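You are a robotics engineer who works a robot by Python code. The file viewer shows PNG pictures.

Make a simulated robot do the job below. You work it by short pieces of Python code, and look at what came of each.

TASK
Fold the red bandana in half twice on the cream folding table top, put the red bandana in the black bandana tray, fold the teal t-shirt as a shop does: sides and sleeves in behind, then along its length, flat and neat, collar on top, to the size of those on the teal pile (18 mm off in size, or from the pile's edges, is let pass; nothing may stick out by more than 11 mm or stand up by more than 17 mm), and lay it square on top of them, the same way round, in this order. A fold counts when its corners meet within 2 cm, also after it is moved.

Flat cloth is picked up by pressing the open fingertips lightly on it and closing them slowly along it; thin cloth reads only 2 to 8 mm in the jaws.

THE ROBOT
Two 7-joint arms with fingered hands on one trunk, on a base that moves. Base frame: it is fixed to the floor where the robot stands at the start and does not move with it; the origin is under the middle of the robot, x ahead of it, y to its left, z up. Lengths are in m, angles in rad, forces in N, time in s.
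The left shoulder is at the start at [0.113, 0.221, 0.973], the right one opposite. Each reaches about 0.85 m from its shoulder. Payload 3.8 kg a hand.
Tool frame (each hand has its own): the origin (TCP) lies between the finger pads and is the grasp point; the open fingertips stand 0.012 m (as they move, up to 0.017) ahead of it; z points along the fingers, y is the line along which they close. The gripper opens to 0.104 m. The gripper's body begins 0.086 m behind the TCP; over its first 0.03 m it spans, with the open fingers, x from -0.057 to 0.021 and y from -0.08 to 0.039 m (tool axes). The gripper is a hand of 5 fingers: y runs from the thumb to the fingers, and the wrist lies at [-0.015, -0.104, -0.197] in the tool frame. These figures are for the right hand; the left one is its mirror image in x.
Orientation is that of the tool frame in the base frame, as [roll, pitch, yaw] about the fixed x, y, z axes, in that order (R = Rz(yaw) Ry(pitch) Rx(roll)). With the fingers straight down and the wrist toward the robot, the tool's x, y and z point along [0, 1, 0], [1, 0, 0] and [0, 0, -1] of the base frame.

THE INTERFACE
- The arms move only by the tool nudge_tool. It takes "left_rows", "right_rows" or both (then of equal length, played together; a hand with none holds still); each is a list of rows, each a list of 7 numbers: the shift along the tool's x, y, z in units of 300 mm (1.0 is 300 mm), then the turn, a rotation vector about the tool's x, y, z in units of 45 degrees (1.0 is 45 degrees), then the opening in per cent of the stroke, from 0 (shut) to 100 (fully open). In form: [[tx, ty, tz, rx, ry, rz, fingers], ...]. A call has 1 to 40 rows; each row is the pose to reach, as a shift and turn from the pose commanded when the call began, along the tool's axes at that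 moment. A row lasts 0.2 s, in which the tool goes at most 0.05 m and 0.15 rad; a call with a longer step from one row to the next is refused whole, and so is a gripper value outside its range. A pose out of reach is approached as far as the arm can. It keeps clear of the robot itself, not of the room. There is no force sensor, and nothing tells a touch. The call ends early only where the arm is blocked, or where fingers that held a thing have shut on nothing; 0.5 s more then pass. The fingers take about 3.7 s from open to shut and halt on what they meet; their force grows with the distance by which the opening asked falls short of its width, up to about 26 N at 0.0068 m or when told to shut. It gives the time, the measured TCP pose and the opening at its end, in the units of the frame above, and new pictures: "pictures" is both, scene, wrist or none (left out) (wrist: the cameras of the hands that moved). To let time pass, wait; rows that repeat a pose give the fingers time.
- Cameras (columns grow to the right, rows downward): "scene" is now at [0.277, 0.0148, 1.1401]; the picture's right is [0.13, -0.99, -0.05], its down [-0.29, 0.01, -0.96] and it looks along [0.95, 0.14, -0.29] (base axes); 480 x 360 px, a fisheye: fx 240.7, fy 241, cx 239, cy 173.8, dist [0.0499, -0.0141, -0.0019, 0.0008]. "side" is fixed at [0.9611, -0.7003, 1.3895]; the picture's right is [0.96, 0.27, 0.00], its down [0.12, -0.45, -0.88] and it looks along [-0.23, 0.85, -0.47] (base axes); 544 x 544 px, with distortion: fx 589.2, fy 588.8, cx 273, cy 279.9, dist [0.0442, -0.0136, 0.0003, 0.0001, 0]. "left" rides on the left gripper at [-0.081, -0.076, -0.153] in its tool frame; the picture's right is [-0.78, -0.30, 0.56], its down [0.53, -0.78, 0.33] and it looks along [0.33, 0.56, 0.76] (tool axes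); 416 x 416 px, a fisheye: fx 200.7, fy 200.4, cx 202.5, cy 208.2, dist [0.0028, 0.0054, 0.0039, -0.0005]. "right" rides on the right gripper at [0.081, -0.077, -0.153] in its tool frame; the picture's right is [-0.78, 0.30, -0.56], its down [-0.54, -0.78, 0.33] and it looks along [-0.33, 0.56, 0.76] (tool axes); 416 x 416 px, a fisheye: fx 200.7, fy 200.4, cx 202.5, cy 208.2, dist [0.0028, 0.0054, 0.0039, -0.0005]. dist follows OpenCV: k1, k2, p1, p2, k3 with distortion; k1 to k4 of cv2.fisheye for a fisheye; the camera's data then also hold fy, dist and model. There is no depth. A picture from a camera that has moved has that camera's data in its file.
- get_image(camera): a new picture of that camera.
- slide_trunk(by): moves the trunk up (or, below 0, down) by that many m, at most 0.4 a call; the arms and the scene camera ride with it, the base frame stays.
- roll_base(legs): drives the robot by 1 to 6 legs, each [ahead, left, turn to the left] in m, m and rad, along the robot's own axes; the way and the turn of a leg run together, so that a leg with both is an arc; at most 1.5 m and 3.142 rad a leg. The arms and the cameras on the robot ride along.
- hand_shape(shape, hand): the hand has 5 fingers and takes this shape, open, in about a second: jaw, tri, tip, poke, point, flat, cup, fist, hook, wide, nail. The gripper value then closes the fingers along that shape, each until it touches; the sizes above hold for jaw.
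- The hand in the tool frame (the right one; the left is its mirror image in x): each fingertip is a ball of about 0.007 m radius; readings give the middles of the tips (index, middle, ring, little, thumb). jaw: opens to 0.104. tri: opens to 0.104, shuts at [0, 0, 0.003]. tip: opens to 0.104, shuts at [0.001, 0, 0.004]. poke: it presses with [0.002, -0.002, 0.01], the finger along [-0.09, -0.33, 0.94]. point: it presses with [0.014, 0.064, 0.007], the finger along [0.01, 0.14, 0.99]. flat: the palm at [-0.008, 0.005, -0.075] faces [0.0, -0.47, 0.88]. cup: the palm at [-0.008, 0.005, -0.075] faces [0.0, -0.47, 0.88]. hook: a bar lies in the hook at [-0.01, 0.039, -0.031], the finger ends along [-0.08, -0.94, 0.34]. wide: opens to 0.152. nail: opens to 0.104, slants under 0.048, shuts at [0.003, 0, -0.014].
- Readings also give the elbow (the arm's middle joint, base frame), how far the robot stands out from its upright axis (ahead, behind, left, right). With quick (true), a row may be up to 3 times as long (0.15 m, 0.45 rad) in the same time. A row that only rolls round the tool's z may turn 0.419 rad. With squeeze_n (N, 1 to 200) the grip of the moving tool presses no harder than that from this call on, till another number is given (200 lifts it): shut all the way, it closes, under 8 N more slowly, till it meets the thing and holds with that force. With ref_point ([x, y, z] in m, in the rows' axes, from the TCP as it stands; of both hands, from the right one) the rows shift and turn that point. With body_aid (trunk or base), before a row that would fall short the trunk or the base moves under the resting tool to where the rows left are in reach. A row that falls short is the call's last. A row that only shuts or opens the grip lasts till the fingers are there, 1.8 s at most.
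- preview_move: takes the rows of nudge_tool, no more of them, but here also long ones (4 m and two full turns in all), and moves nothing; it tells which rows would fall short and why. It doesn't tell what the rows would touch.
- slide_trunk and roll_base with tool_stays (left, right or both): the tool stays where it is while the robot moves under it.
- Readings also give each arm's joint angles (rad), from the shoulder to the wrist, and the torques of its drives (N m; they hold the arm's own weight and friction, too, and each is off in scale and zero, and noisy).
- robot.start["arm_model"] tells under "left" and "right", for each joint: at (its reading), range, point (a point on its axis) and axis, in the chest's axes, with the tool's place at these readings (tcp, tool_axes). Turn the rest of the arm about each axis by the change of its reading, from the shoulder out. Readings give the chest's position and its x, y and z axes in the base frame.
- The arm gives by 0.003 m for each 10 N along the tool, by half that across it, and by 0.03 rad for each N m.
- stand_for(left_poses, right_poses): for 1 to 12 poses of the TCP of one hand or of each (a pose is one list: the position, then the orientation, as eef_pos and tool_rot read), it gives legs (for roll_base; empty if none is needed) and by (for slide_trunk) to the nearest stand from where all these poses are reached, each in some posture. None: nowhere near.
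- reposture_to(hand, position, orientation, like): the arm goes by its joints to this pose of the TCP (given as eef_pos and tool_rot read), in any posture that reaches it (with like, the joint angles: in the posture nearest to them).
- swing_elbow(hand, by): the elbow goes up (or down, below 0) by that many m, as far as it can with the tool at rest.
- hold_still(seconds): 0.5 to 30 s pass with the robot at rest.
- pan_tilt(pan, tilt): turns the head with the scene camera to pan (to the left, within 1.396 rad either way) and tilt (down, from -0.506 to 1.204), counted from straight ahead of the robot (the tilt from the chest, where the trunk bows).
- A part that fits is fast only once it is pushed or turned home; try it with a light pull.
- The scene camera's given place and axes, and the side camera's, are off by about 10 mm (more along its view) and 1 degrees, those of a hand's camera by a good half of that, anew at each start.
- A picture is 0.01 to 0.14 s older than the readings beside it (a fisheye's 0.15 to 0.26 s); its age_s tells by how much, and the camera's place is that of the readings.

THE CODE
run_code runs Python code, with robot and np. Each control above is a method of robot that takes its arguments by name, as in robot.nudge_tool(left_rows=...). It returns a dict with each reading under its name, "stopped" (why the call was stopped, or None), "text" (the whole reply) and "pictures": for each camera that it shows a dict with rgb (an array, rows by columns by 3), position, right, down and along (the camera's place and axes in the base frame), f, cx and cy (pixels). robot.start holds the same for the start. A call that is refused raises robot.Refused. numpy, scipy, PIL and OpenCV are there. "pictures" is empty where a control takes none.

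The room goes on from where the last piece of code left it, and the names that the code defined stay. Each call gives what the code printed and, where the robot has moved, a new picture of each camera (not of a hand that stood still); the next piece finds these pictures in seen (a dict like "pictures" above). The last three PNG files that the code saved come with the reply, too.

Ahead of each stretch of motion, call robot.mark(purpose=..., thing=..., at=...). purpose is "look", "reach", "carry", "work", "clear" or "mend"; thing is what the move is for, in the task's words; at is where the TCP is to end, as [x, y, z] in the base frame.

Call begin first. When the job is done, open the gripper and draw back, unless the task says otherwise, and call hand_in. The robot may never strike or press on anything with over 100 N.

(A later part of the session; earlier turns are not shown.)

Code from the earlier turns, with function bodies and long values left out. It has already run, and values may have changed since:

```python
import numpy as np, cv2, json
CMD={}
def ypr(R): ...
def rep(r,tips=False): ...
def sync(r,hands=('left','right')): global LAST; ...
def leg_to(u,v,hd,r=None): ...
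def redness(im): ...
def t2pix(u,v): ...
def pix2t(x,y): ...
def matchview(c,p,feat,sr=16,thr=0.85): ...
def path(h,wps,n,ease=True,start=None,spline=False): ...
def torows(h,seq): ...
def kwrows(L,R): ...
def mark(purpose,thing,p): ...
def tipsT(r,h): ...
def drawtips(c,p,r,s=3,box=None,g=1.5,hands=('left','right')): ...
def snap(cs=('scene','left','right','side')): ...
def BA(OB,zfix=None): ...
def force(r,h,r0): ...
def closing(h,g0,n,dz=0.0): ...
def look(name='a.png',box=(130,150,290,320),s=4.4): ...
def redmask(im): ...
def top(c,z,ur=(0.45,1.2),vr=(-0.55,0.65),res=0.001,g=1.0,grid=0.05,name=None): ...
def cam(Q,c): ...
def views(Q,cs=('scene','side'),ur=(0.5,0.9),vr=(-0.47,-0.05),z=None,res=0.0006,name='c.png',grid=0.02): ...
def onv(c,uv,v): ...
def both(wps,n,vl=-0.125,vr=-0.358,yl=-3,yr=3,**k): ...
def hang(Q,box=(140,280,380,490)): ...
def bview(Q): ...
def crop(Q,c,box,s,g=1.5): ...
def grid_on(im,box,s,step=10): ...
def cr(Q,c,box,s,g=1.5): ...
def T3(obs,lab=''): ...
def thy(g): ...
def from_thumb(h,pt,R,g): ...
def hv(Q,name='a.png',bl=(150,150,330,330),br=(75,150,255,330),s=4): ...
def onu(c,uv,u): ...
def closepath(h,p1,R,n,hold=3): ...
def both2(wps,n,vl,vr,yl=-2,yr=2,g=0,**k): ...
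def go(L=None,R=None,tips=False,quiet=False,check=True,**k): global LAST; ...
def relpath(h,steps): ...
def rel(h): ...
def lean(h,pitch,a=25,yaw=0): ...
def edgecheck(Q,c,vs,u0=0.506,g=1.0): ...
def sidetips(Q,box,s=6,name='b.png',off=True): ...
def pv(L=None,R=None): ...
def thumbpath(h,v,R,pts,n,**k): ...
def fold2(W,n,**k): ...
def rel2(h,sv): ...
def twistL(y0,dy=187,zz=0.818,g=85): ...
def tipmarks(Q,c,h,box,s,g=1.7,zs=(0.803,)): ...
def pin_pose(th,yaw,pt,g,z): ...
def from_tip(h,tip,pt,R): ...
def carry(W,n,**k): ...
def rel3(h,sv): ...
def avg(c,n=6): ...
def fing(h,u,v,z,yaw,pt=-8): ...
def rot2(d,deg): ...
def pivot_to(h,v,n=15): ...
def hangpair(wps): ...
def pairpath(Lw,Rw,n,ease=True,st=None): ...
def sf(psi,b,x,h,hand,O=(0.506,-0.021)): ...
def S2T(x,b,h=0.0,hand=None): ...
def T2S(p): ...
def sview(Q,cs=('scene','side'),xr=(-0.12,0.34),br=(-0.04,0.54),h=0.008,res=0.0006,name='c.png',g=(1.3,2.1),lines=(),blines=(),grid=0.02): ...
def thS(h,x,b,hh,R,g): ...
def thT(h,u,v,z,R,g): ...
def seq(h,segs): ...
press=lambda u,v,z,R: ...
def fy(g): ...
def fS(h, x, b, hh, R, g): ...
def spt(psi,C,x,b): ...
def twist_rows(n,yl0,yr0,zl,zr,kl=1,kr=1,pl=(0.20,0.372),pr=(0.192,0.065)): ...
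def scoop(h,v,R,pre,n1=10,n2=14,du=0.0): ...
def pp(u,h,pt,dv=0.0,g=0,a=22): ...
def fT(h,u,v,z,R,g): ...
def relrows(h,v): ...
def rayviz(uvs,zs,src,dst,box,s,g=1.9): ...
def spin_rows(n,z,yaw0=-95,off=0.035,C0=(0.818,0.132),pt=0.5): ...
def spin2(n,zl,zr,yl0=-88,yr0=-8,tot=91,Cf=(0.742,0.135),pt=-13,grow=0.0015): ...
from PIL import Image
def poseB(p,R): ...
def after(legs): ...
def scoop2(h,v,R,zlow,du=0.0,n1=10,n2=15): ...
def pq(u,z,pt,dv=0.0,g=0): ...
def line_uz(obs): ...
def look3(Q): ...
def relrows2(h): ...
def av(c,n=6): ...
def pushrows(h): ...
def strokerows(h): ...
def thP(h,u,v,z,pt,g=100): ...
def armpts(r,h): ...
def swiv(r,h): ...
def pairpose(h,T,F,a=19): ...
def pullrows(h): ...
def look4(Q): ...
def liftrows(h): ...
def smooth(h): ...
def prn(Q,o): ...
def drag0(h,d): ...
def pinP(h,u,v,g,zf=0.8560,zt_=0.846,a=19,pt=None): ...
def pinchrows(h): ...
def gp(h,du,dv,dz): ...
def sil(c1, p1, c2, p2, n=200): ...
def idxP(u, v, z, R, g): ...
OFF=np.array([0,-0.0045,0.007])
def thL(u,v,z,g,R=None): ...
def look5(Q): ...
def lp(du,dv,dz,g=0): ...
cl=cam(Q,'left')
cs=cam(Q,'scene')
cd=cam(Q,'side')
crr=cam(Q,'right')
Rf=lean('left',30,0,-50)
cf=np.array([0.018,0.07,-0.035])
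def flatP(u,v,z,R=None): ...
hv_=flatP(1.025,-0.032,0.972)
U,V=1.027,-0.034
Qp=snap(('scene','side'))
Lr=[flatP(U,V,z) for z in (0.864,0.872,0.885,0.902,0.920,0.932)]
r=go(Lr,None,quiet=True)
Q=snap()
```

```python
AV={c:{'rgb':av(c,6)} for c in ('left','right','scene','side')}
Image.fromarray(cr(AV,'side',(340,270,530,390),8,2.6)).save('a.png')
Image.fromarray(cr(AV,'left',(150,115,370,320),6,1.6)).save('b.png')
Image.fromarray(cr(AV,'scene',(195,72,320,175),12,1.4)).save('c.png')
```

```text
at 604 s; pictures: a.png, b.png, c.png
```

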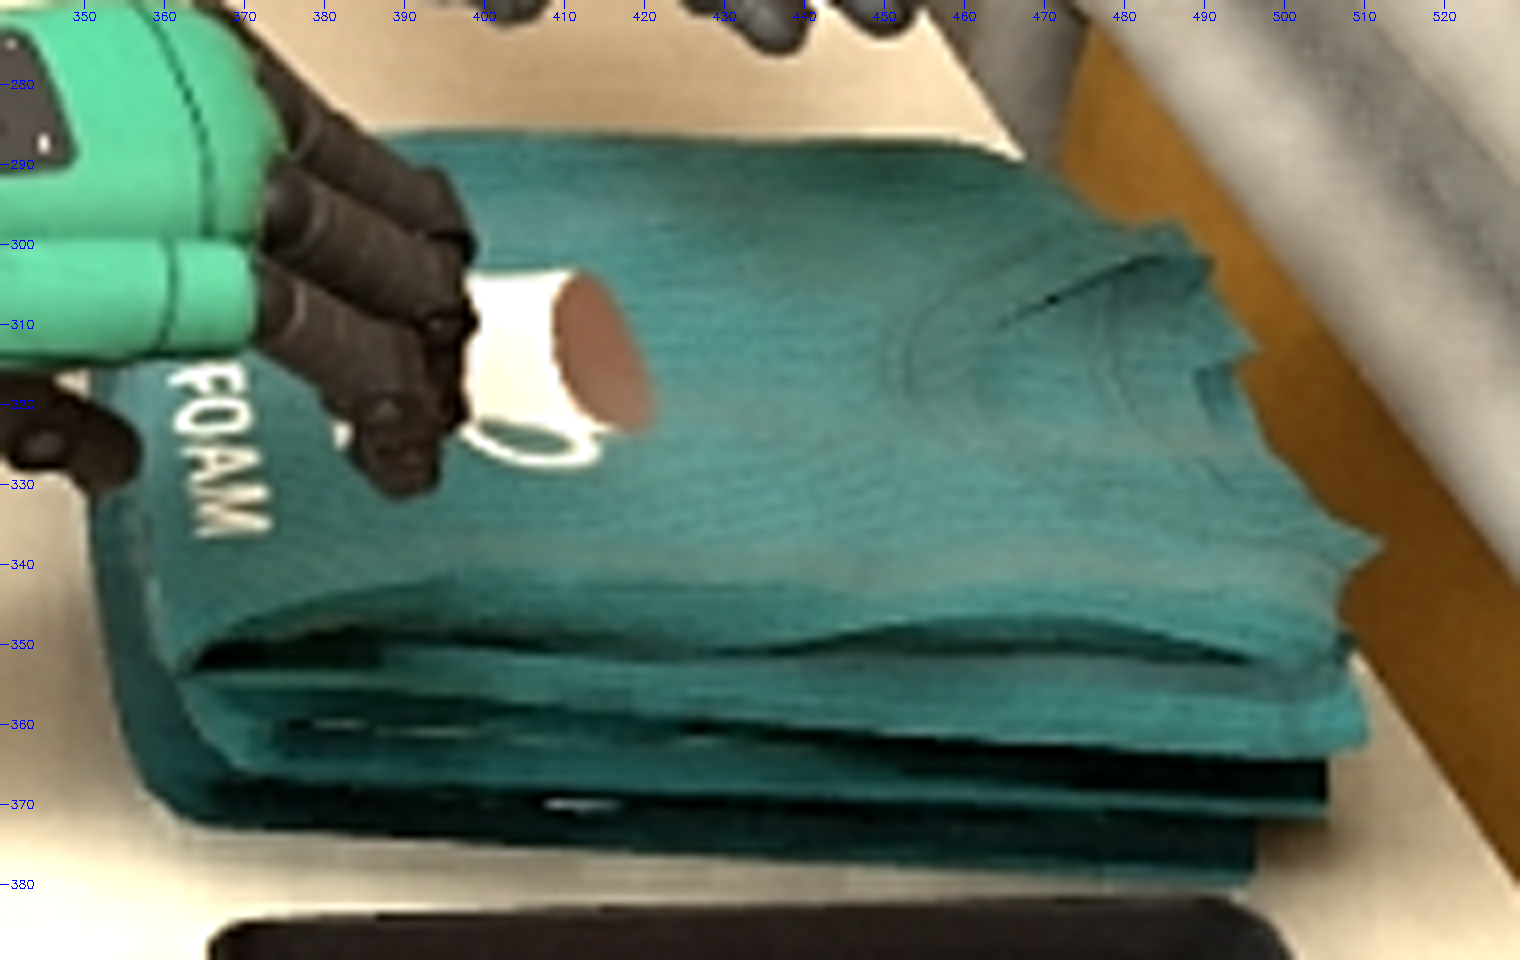

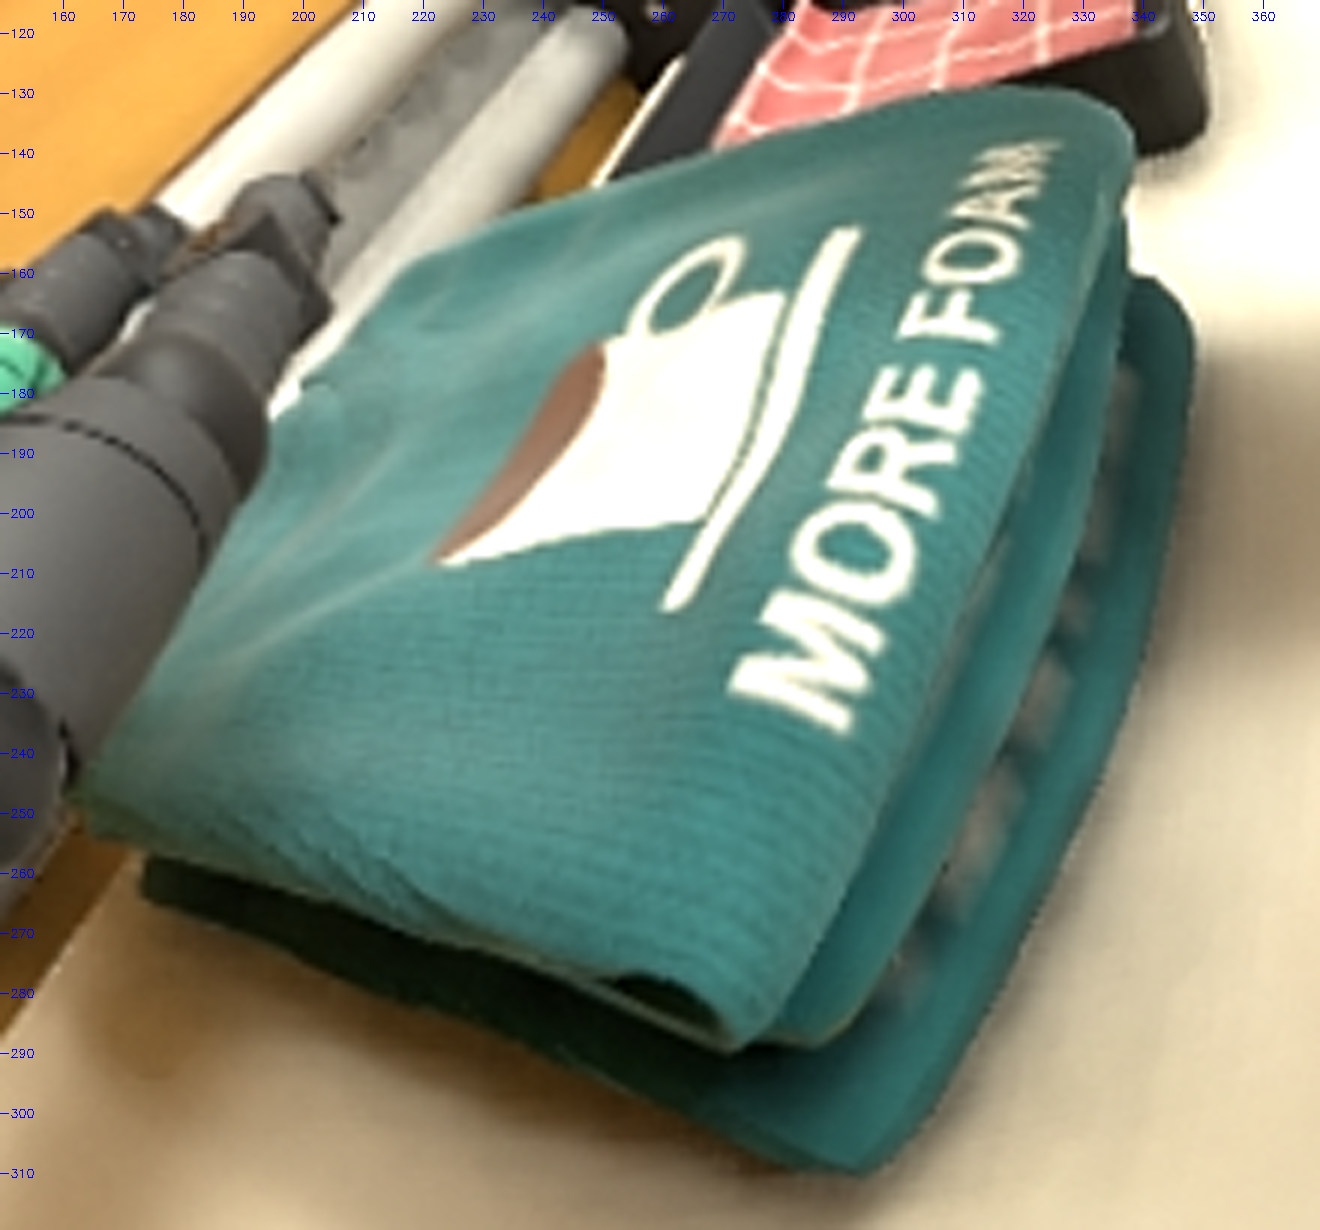

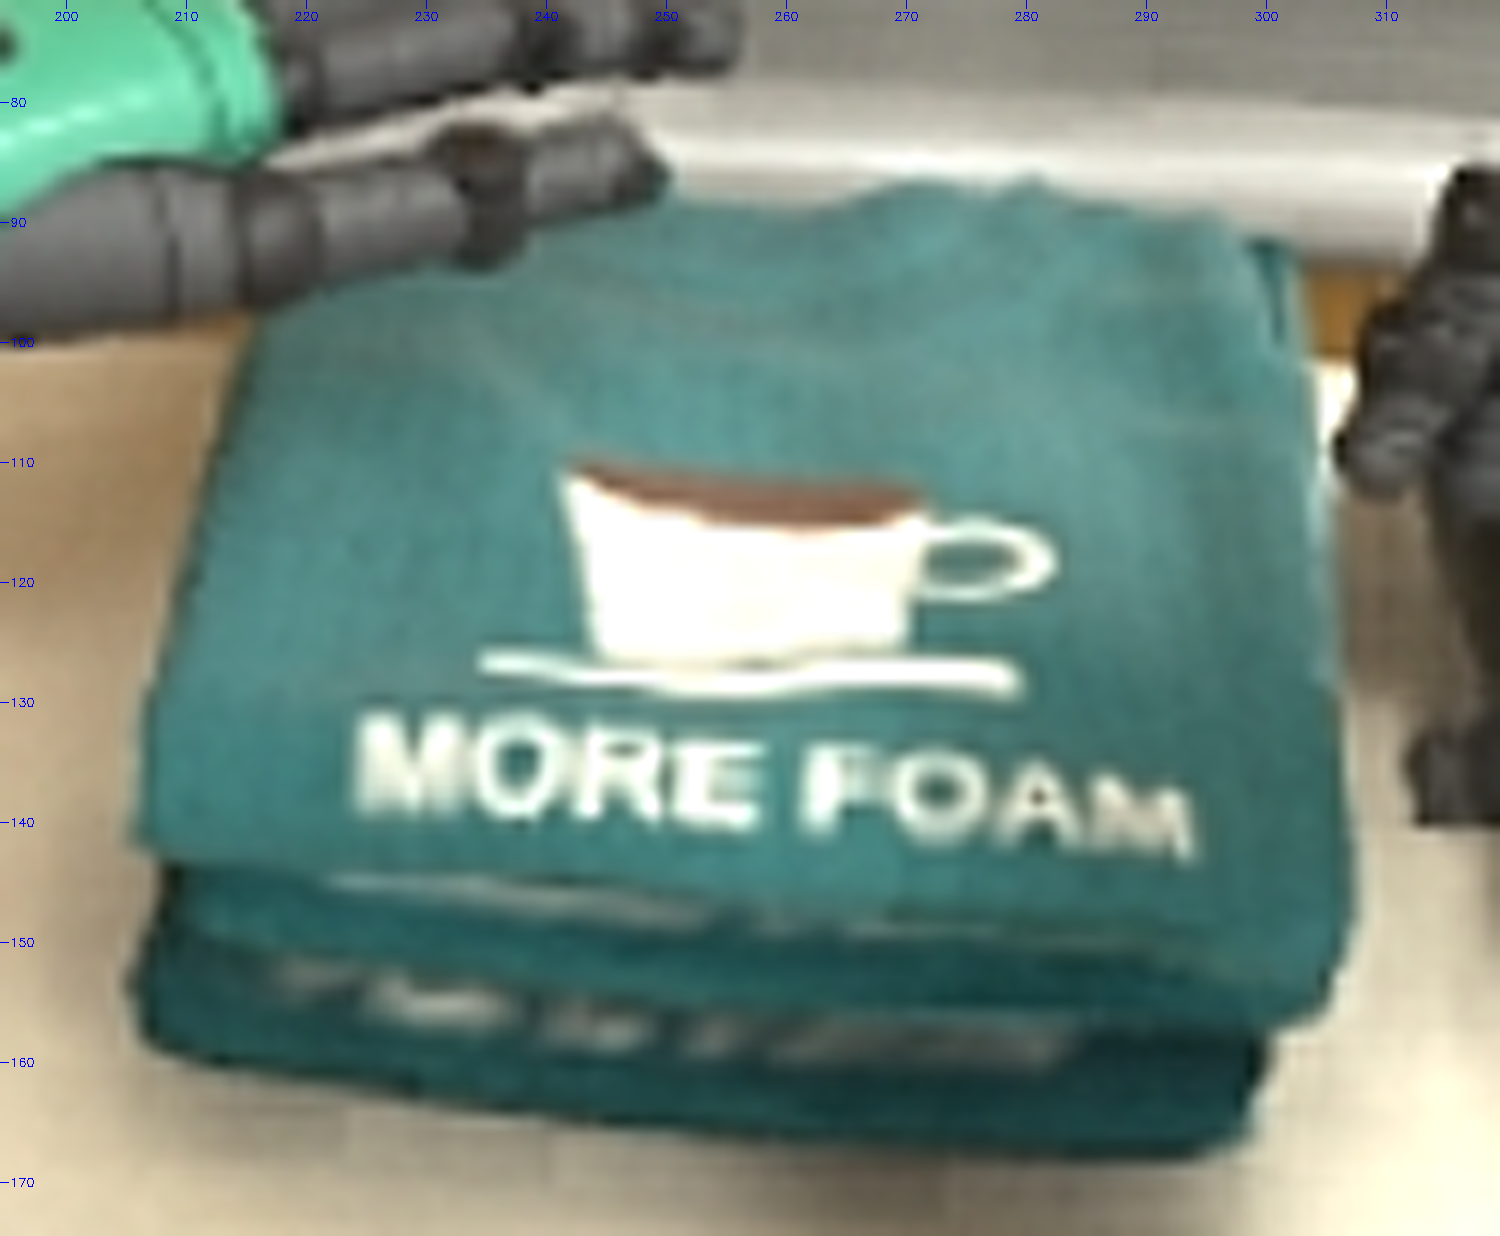

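```python
o=prn(Q,dict(cupL=dict(s=(241.5,110.7),d=(411.5,303.3),l=(221.5,208.7),r=(128.5,192)),cupR=dict(s=(271.5,114),d=(420,323.3),l=(250,171),r=(162.5,210)),
 cupbotL=dict(s=(244,126),l=(266.5,201),r=(115.5,211.5)),cupbotR=dict(s=(269.7,125.3),l=(280,163),r=(146.5,222.7)),
 saucL=dict(s=(234.5,126.7),l=(261,216),r=(101.7,206.7)),saucR=dict(s=(279.3,128),l=(291.5,152.5),r=(156.3,232.5)),
 Mtl=dict(s=(224.5,131),l=(271,229.5),r=(84.5,206)),Mbl=dict(s=(224.3,139),l=(290,236.5),r=(79,215.5)),
 O1=dict(s=(238,135.3),l=(291.5,210),r=(96,219)),O2=dict(s=(272.8,137.5),r=(138,241),d=(366.5,320.5),l=(311,159.5)),A=dict(s=(281.3,138),r=(150.5,248),l=(316,149.5)),Mbr=dict(s=(294,142.7),r=(164,261),d=(364.3,336.7),l=(326.5,138.5)),
 hand=dict(s=(275.5,118.3),l=(264,162),d=(405.5,324.3),r=(163.5,217.5))))
cl=cam(Q,'left'); cs=cam(Q,'scene'); cd=cam(Q,'side'); crr=cam(Q,'right')
print('left rim top'); sil(crr,[(68,197),(80,190),(95,179.5),(110,171),(120,166)],cd,[(355,288),(390,285.7),(420,286.3),(445,287),(460,287.3),(468,289.5),(480,298)])
print('right rim top'); sil(cl,[(330,130),(320,128.7),(305,130),(290,134),(270,139.5),(250,145),(230,151.5),(217,157.5)],cd,[(365,343),(375,340),(390,338.5),(420,339),(445,340.5),(470,339.5),(490,341),(505,344)])
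```

```text
cupL [ 0.9929 -0.0566  0.8676] [array([ 1.4, -1.6]), array([0.2, 0.2]), array([2. , 2.1]), array([-1.6, -0.4])]
cupR [ 0.9897 -0.1191  0.8645] [array([ 1.5, -2.2]), array([-1.3,  0.7]), array([0.6, 2.6]), array([-0.9, -0.3])]
cupbotL [ 0.9407 -0.0632  0.8643] [array([ 2.1, -1.1]), array([1.2, 3. ]), array([-1.7, -0.8])]
cupbotR [ 0.9386 -0.1107  0.87  ] [array([ 1.6, -1.7]), array([2. , 2.4]), array([-1.5, -0.4])]
saucL [ 0.9363 -0.0442  0.8658] [array([ 1.6, -1.2]), array([2.1, 3.3]), array([-0.9, -0.9])]
saucR [ 0.9304 -0.1282  0.8689] [array([ 1.5, -1.2]), array([1.7, 2. ]), array([-1.4, -0.7])]
Mtl [ 0.9176 -0.0273  0.8693] [array([ 2. , -1.2]), array([1.6, 4.2]), array([-1.3, -0.8])]
Mbl [ 0.9056 -0.0274  0.8606] [array([ 2.1, -1.4]), array([1.8, 4.6]), array([-1.2, -0.6])]
O1 [ 0.9115 -0.0512  0.8636] [array([ 1.6, -0.9]), array([1.3, 2.9]), array([-1. , -0.7])]
O2 [ 0.9049 -0.1127  0.8666] [array([ 0.9, -1.6]), array([-2.3, -1. ]), array([0.5, 1.2]), array([2.5, 0.4])]
A [ 0.9048 -0.1301  0.8645] [array([ 1.8, -0.9]), array([-1.9, -0.7]), array([1. , 1.8])]
Mbr [ 0.895  -0.1513  0.8626] [array([ 1.2, -1.1]), array([-1.6, -0.1]), array([ 0.6, -0.1]), array([1.7, 1.2])]
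hand [ 0.9664 -0.1253  0.8682] [array([ 1.8, -1.7]), array([2. , 1.9]), array([0.2, 0. ]), array([-2.2, -0.4])]
left rim top
(68, 197) [ 9.167e-01 -6.000e-04  8.705e-01] 0.2
(80, 190) [ 0.9374 -0.0057  0.874 ] 0.2
(95, 179.5) [ 0.9751 -0.0057  0.8755] 0.1
(110, 171) [ 1.0228 -0.0047  0.873 ] 0.1
(120, 166) [ 1.0585 -0.0053  0.8715] 0.2
right rim top
(330, 130) [ 0.8938 -0.1707  0.8635] 0.2
(320, 128.7) [ 0.9048 -0.1718  0.868 ] 0.4
(305, 130) [ 0.9235 -0.1732  0.8715] 0.3
(290, 134) [ 0.9445 -0.1738  0.8725] 0.2
(270, 139.5) [ 0.9763 -0.1761  0.8735] 0.3
(250, 145) [ 1.0158 -0.1828  0.8735] 0.3
(230, 151.5) [ 1.0593 -0.1846  0.875 ] 0.3
(217, 157.5) [ 1.0993 -0.1894  0.872 ] 0.1
at 604 s; pictures: none, as the robot has not moved
```

```python
pl=np.array([0.885,0.115,0.995]); Rl=lean('left',28,5,-30)
pr=np.array([0.872,-0.205,1.005]); Rr_=lean('right',26,15,0)
Lr=path('left',[(CMD['left'][0]+[-0.02,0.025,0.045],None,100),(pl,Rl,100)],13)
Rr=path('right',[(pr,Rr_,100)],13)
mark('clear','teal t-shirt',pl)
r=go(Lr,Rr)
r=robot.hand_shape(shape='jaw',hand='left'); LAST=r; rep(r)
Q=snap()
AV={c:{'rgb':av(c,6)} for c in ('right','scene','side')}
Image.fromarray(cr(AV,'side',(335,270,544,495),6,2.4)).save('a.png')
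Image.fromarray(cr(AV,'scene',(190,65,430,185),7,1.4)).save('b.png')
Image.fromarray(cr(AV,'right',(40,160,340,380),5,1.6)).save('c.png')
```

```text
NOT MOVED: left hand would fall short: row 8, 9, 10, 11, 12, 13 (row 8: joint 3, 7 at its end (1 is at the shoulder); short by 0.004 m and 0.017 rad; another posture of the arm reaches the last pose; with body_aid the robot looks for a place from which the rows are in reach)
left fingertips at the last pose, as now bent (base frame): [[0.881, 0.343, 1.064], [0.897, 0.362, 1.062], [0.894, 0.385, 1.06], [0.875, 0.413, 1.058], [0.829, 0.328, 1.066]]
right fingertips at the last pose, as now bent (base frame): [[0.912, 0.071, 1.014], [0.919, 0.056, 1.01], [0.924, 0.04, 1.009], [0.929, 0.023, 1.018], [0.872, 0.053, 0.992]]
Traceback (most recent call last):
  File "code269", line 6, in <module>
    r=go(Lr,Rr)
  File "code75", line 7, in go
    print('NOT MOVED:',t[:900]); raise RuntimeError('preview')
                                 ^^^^^^^^^^^^^^^^^^^^^^^^^^^^^
RuntimeError: preview
at 604 s; pictures: scene, side
```

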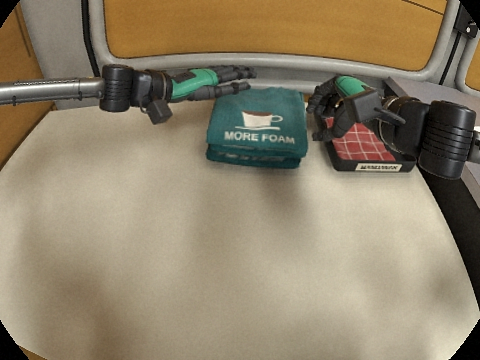

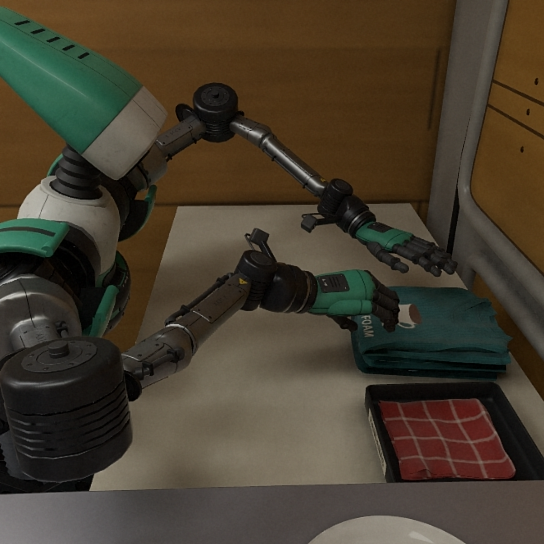

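```python
for pl,Rl in (((0.90,0.15,0.93),lean('left',32,5,-35)),((0.89,0.17,0.92),lean('left',35,10,-25)),((0.90,0.16,0.95),lean('left',40,10,-30)),((0.92,0.15,0.91),lean('left',32,0,-45))):
    Lr=path('left',[(CMD['left'][0]+[-0.02,0.04,0.025],None,100),(np.array(pl),Rl,100)],13)
    print(pl,robot.preview_move(**kwrows(Lr,Rr))['text'][:200])
```

```text
(0.9, 0.15, 0.93) every row is in reach
left fingertips at the last pose, as now bent (base frame): [[0.878, 0.377, 1.003], [0.896, 0.394, 1.003], [0.895, 0.417, 1.0], [0.879, 0.447, 0.997], [0.825, 0.366, 1.003]]
righ
(0.89, 0.17, 0.92) left hand would fall short: row 10, 11, 12, 13 (row 10: joint 3, 7 at its end (1 is at the shoulder); short by 0.018 m and 0.052 rad; another posture of the arm reaches the last pose; with body_aid th
(0.9, 0.16, 0.95) every row is in reach
left fingertips at the last pose, as now bent (base frame): [[0.867, 0.397, 1.033], [0.884, 0.414, 1.032], [0.883, 0.437, 1.027], [0.866, 0.465, 1.019], [0.815, 0.383, 1.027]]
ri
(0.92, 0.15, 0.91) every row is in reach
left fingertips at the last pose, as now bent (base frame): [[0.89, 0.37, 0.983], [0.91, 0.385, 0.984], [0.913, 0.408, 0.983], [0.9, 0.44, 0.981], [0.836, 0.366, 0.98]]
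right fin
at 604 s; pictures: scene, side
```

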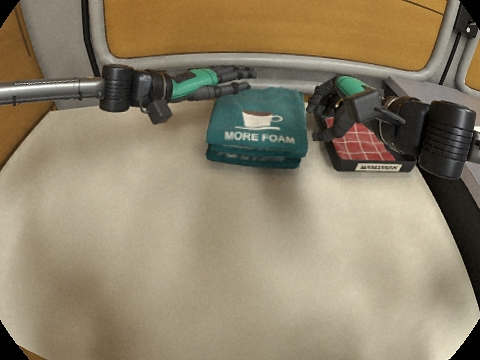

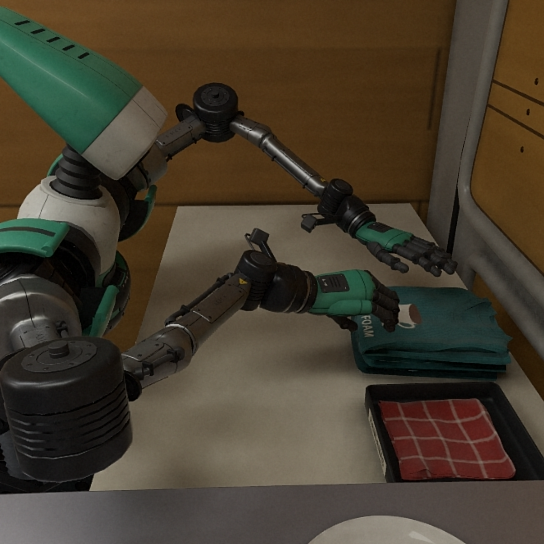

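```python
pl=np.array([0.90,0.16,0.95]); Rl=lean('left',40,10,-30)
Lr=path('left',[(CMD['left'][0]+[-0.02,0.04,0.025],None,100),(pl,Rl,100)],13)
mark('clear','teal t-shirt',pl)
r=go(Lr,Rr)
r=robot.hand_shape(shape='jaw',hand='left'); LAST=r; rep(r)
Q=snap()
AV={c:{'rgb':av(c,6)} for c in ('right','scene','side')}
Image.fromarray(cr(AV,'side',(335,270,544,495),6,2.4)).save('a.png')
Image.fromarray(cr(AV,'scene',(190,65,430,185),7,1.4)).save('b.png')
Image.fromarray(cr(AV,'right',(40,160,340,380),5,1.6)).save('c.png')
```

```text
t 607.3 stopped None base [ 0.337 -0.069  0.189] chest [ 0.395 -0.069  1.024]
  left [0.8991 0.1596 0.9512] [-30.1  40.3  -9.9] dev [-0.9 -0.4  1.2] gap 0.096 elb [0.45 0.44 1.  ] q [ 2.95  1.64 -2.55  2.14 -1.18  0.34  2.87]
  right [ 0.8712 -0.2055  1.0053] [-0.1 26.3 15.3] dev [-0.8 -0.5  0.3] gap 0.1031 elb [ 0.53 -0.56  1.09] q [ 2.64  1.23 -1.92  2.39  1.01 -1.02  1.43]
t 608.2 stopped None base [ 0.337 -0.069  0.189] chest [ 0.395 -0.069  1.024]
  left [0.8991 0.1595 0.9509] [-30.2  40.2  -9.9] dev [-0.9 -0.5  0.9] gap 0.0973 elb [0.45 0.44 1.  ] q [ 2.95  1.63 -2.55  2.14 -1.18  0.34  2.87]
  right [ 0.8712 -0.2052  1.0049] [-0.1 26.3 15.3] dev [-0.8 -0.2 -0.1] gap 0.1031 elb [ 0.53 -0.56  1.09] q [ 2.64  1.23 -1.92  2.39  1.01 -1.02  1.43]
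at 610 s; pictures: scene, right, left, side, a.png, b.png, c.png
```

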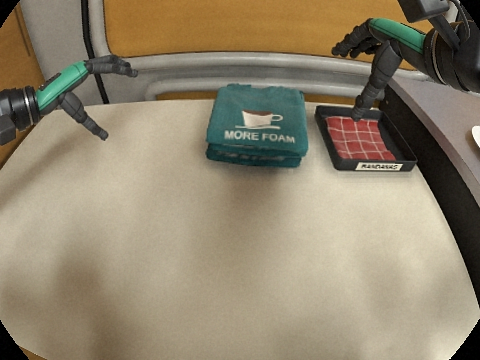

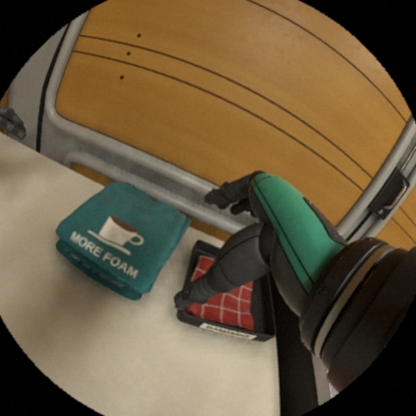

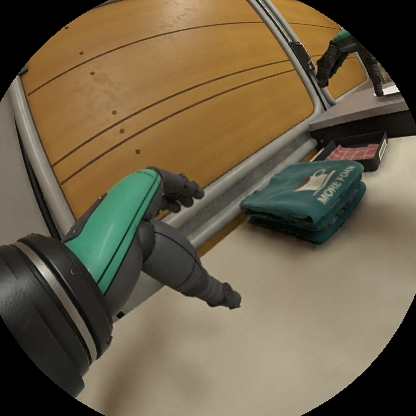

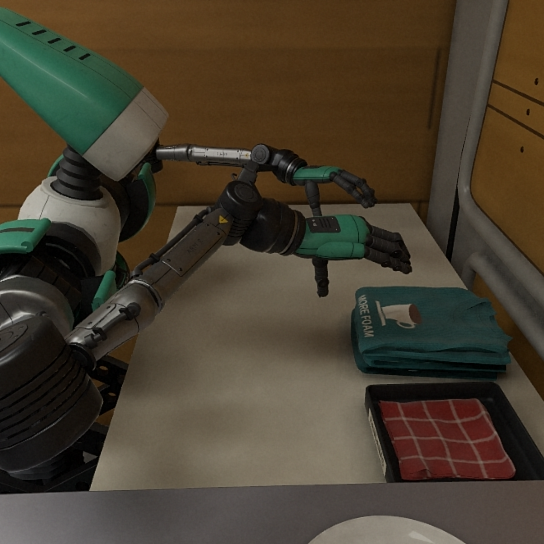

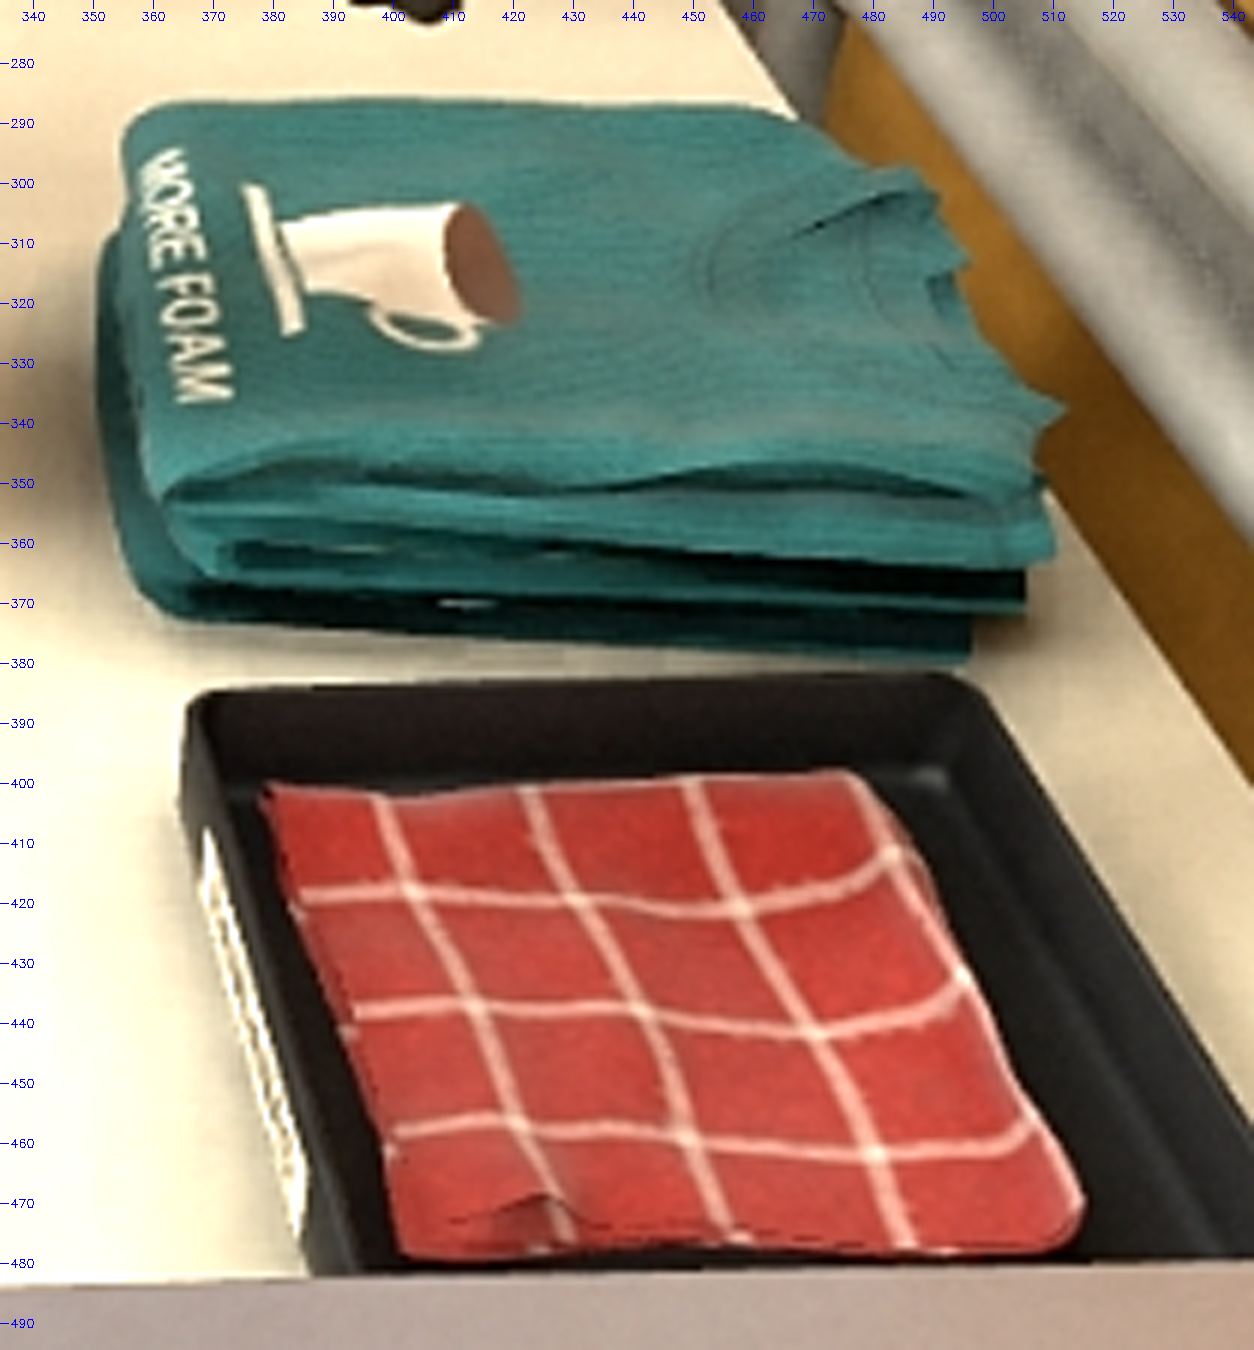

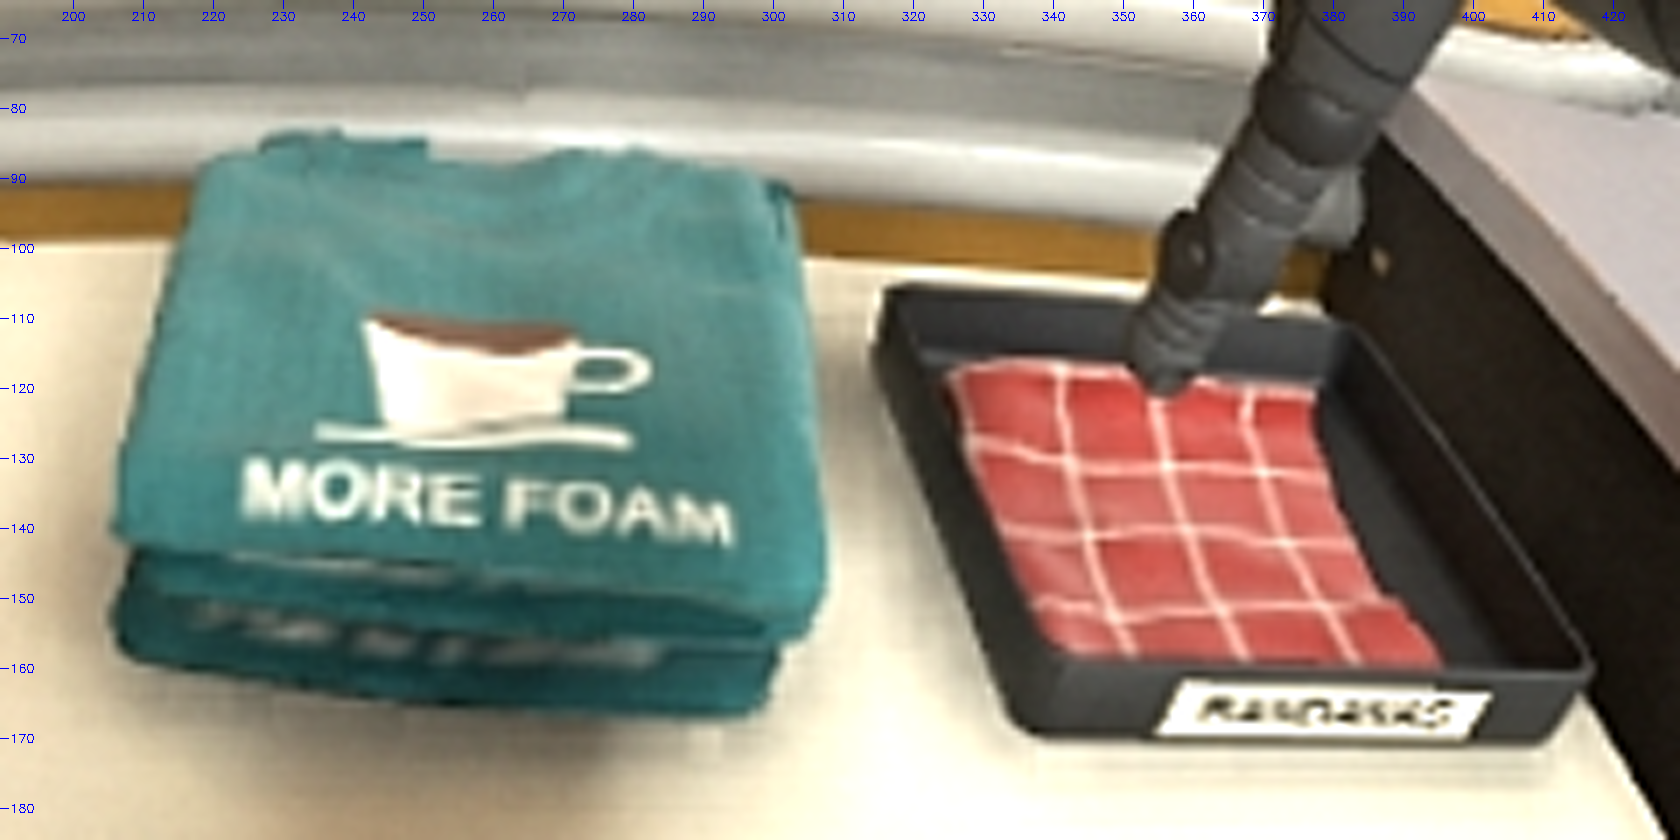

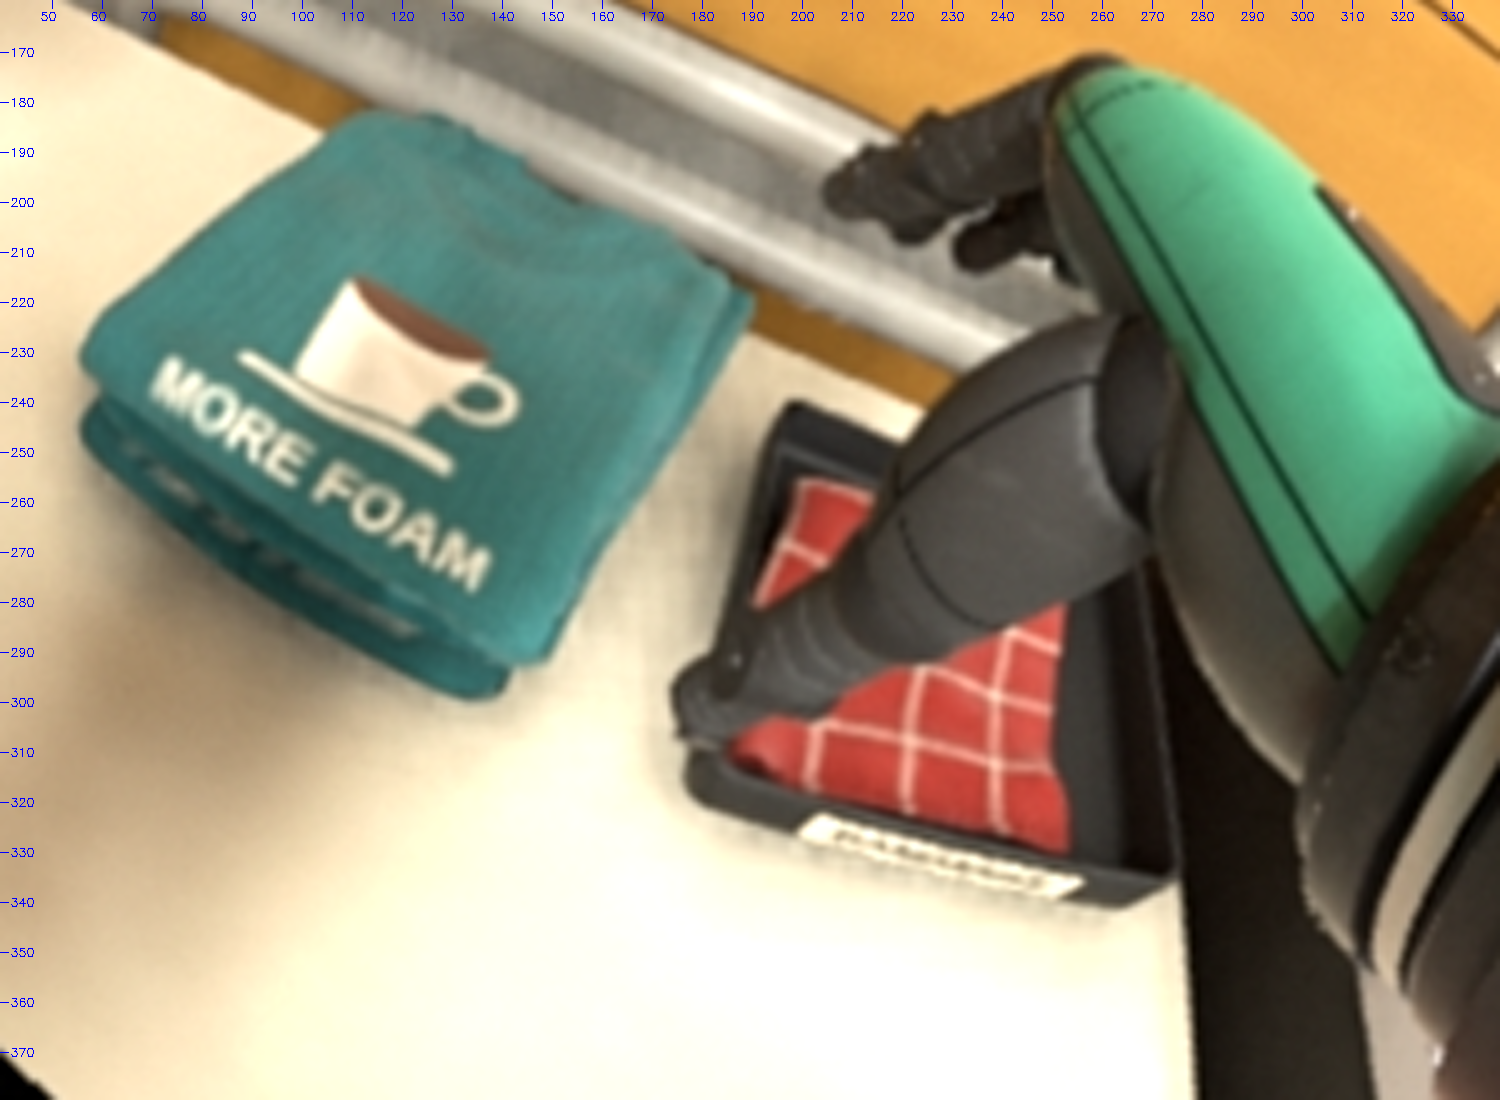

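Request:
hand_in()

```text
Handed in.
```

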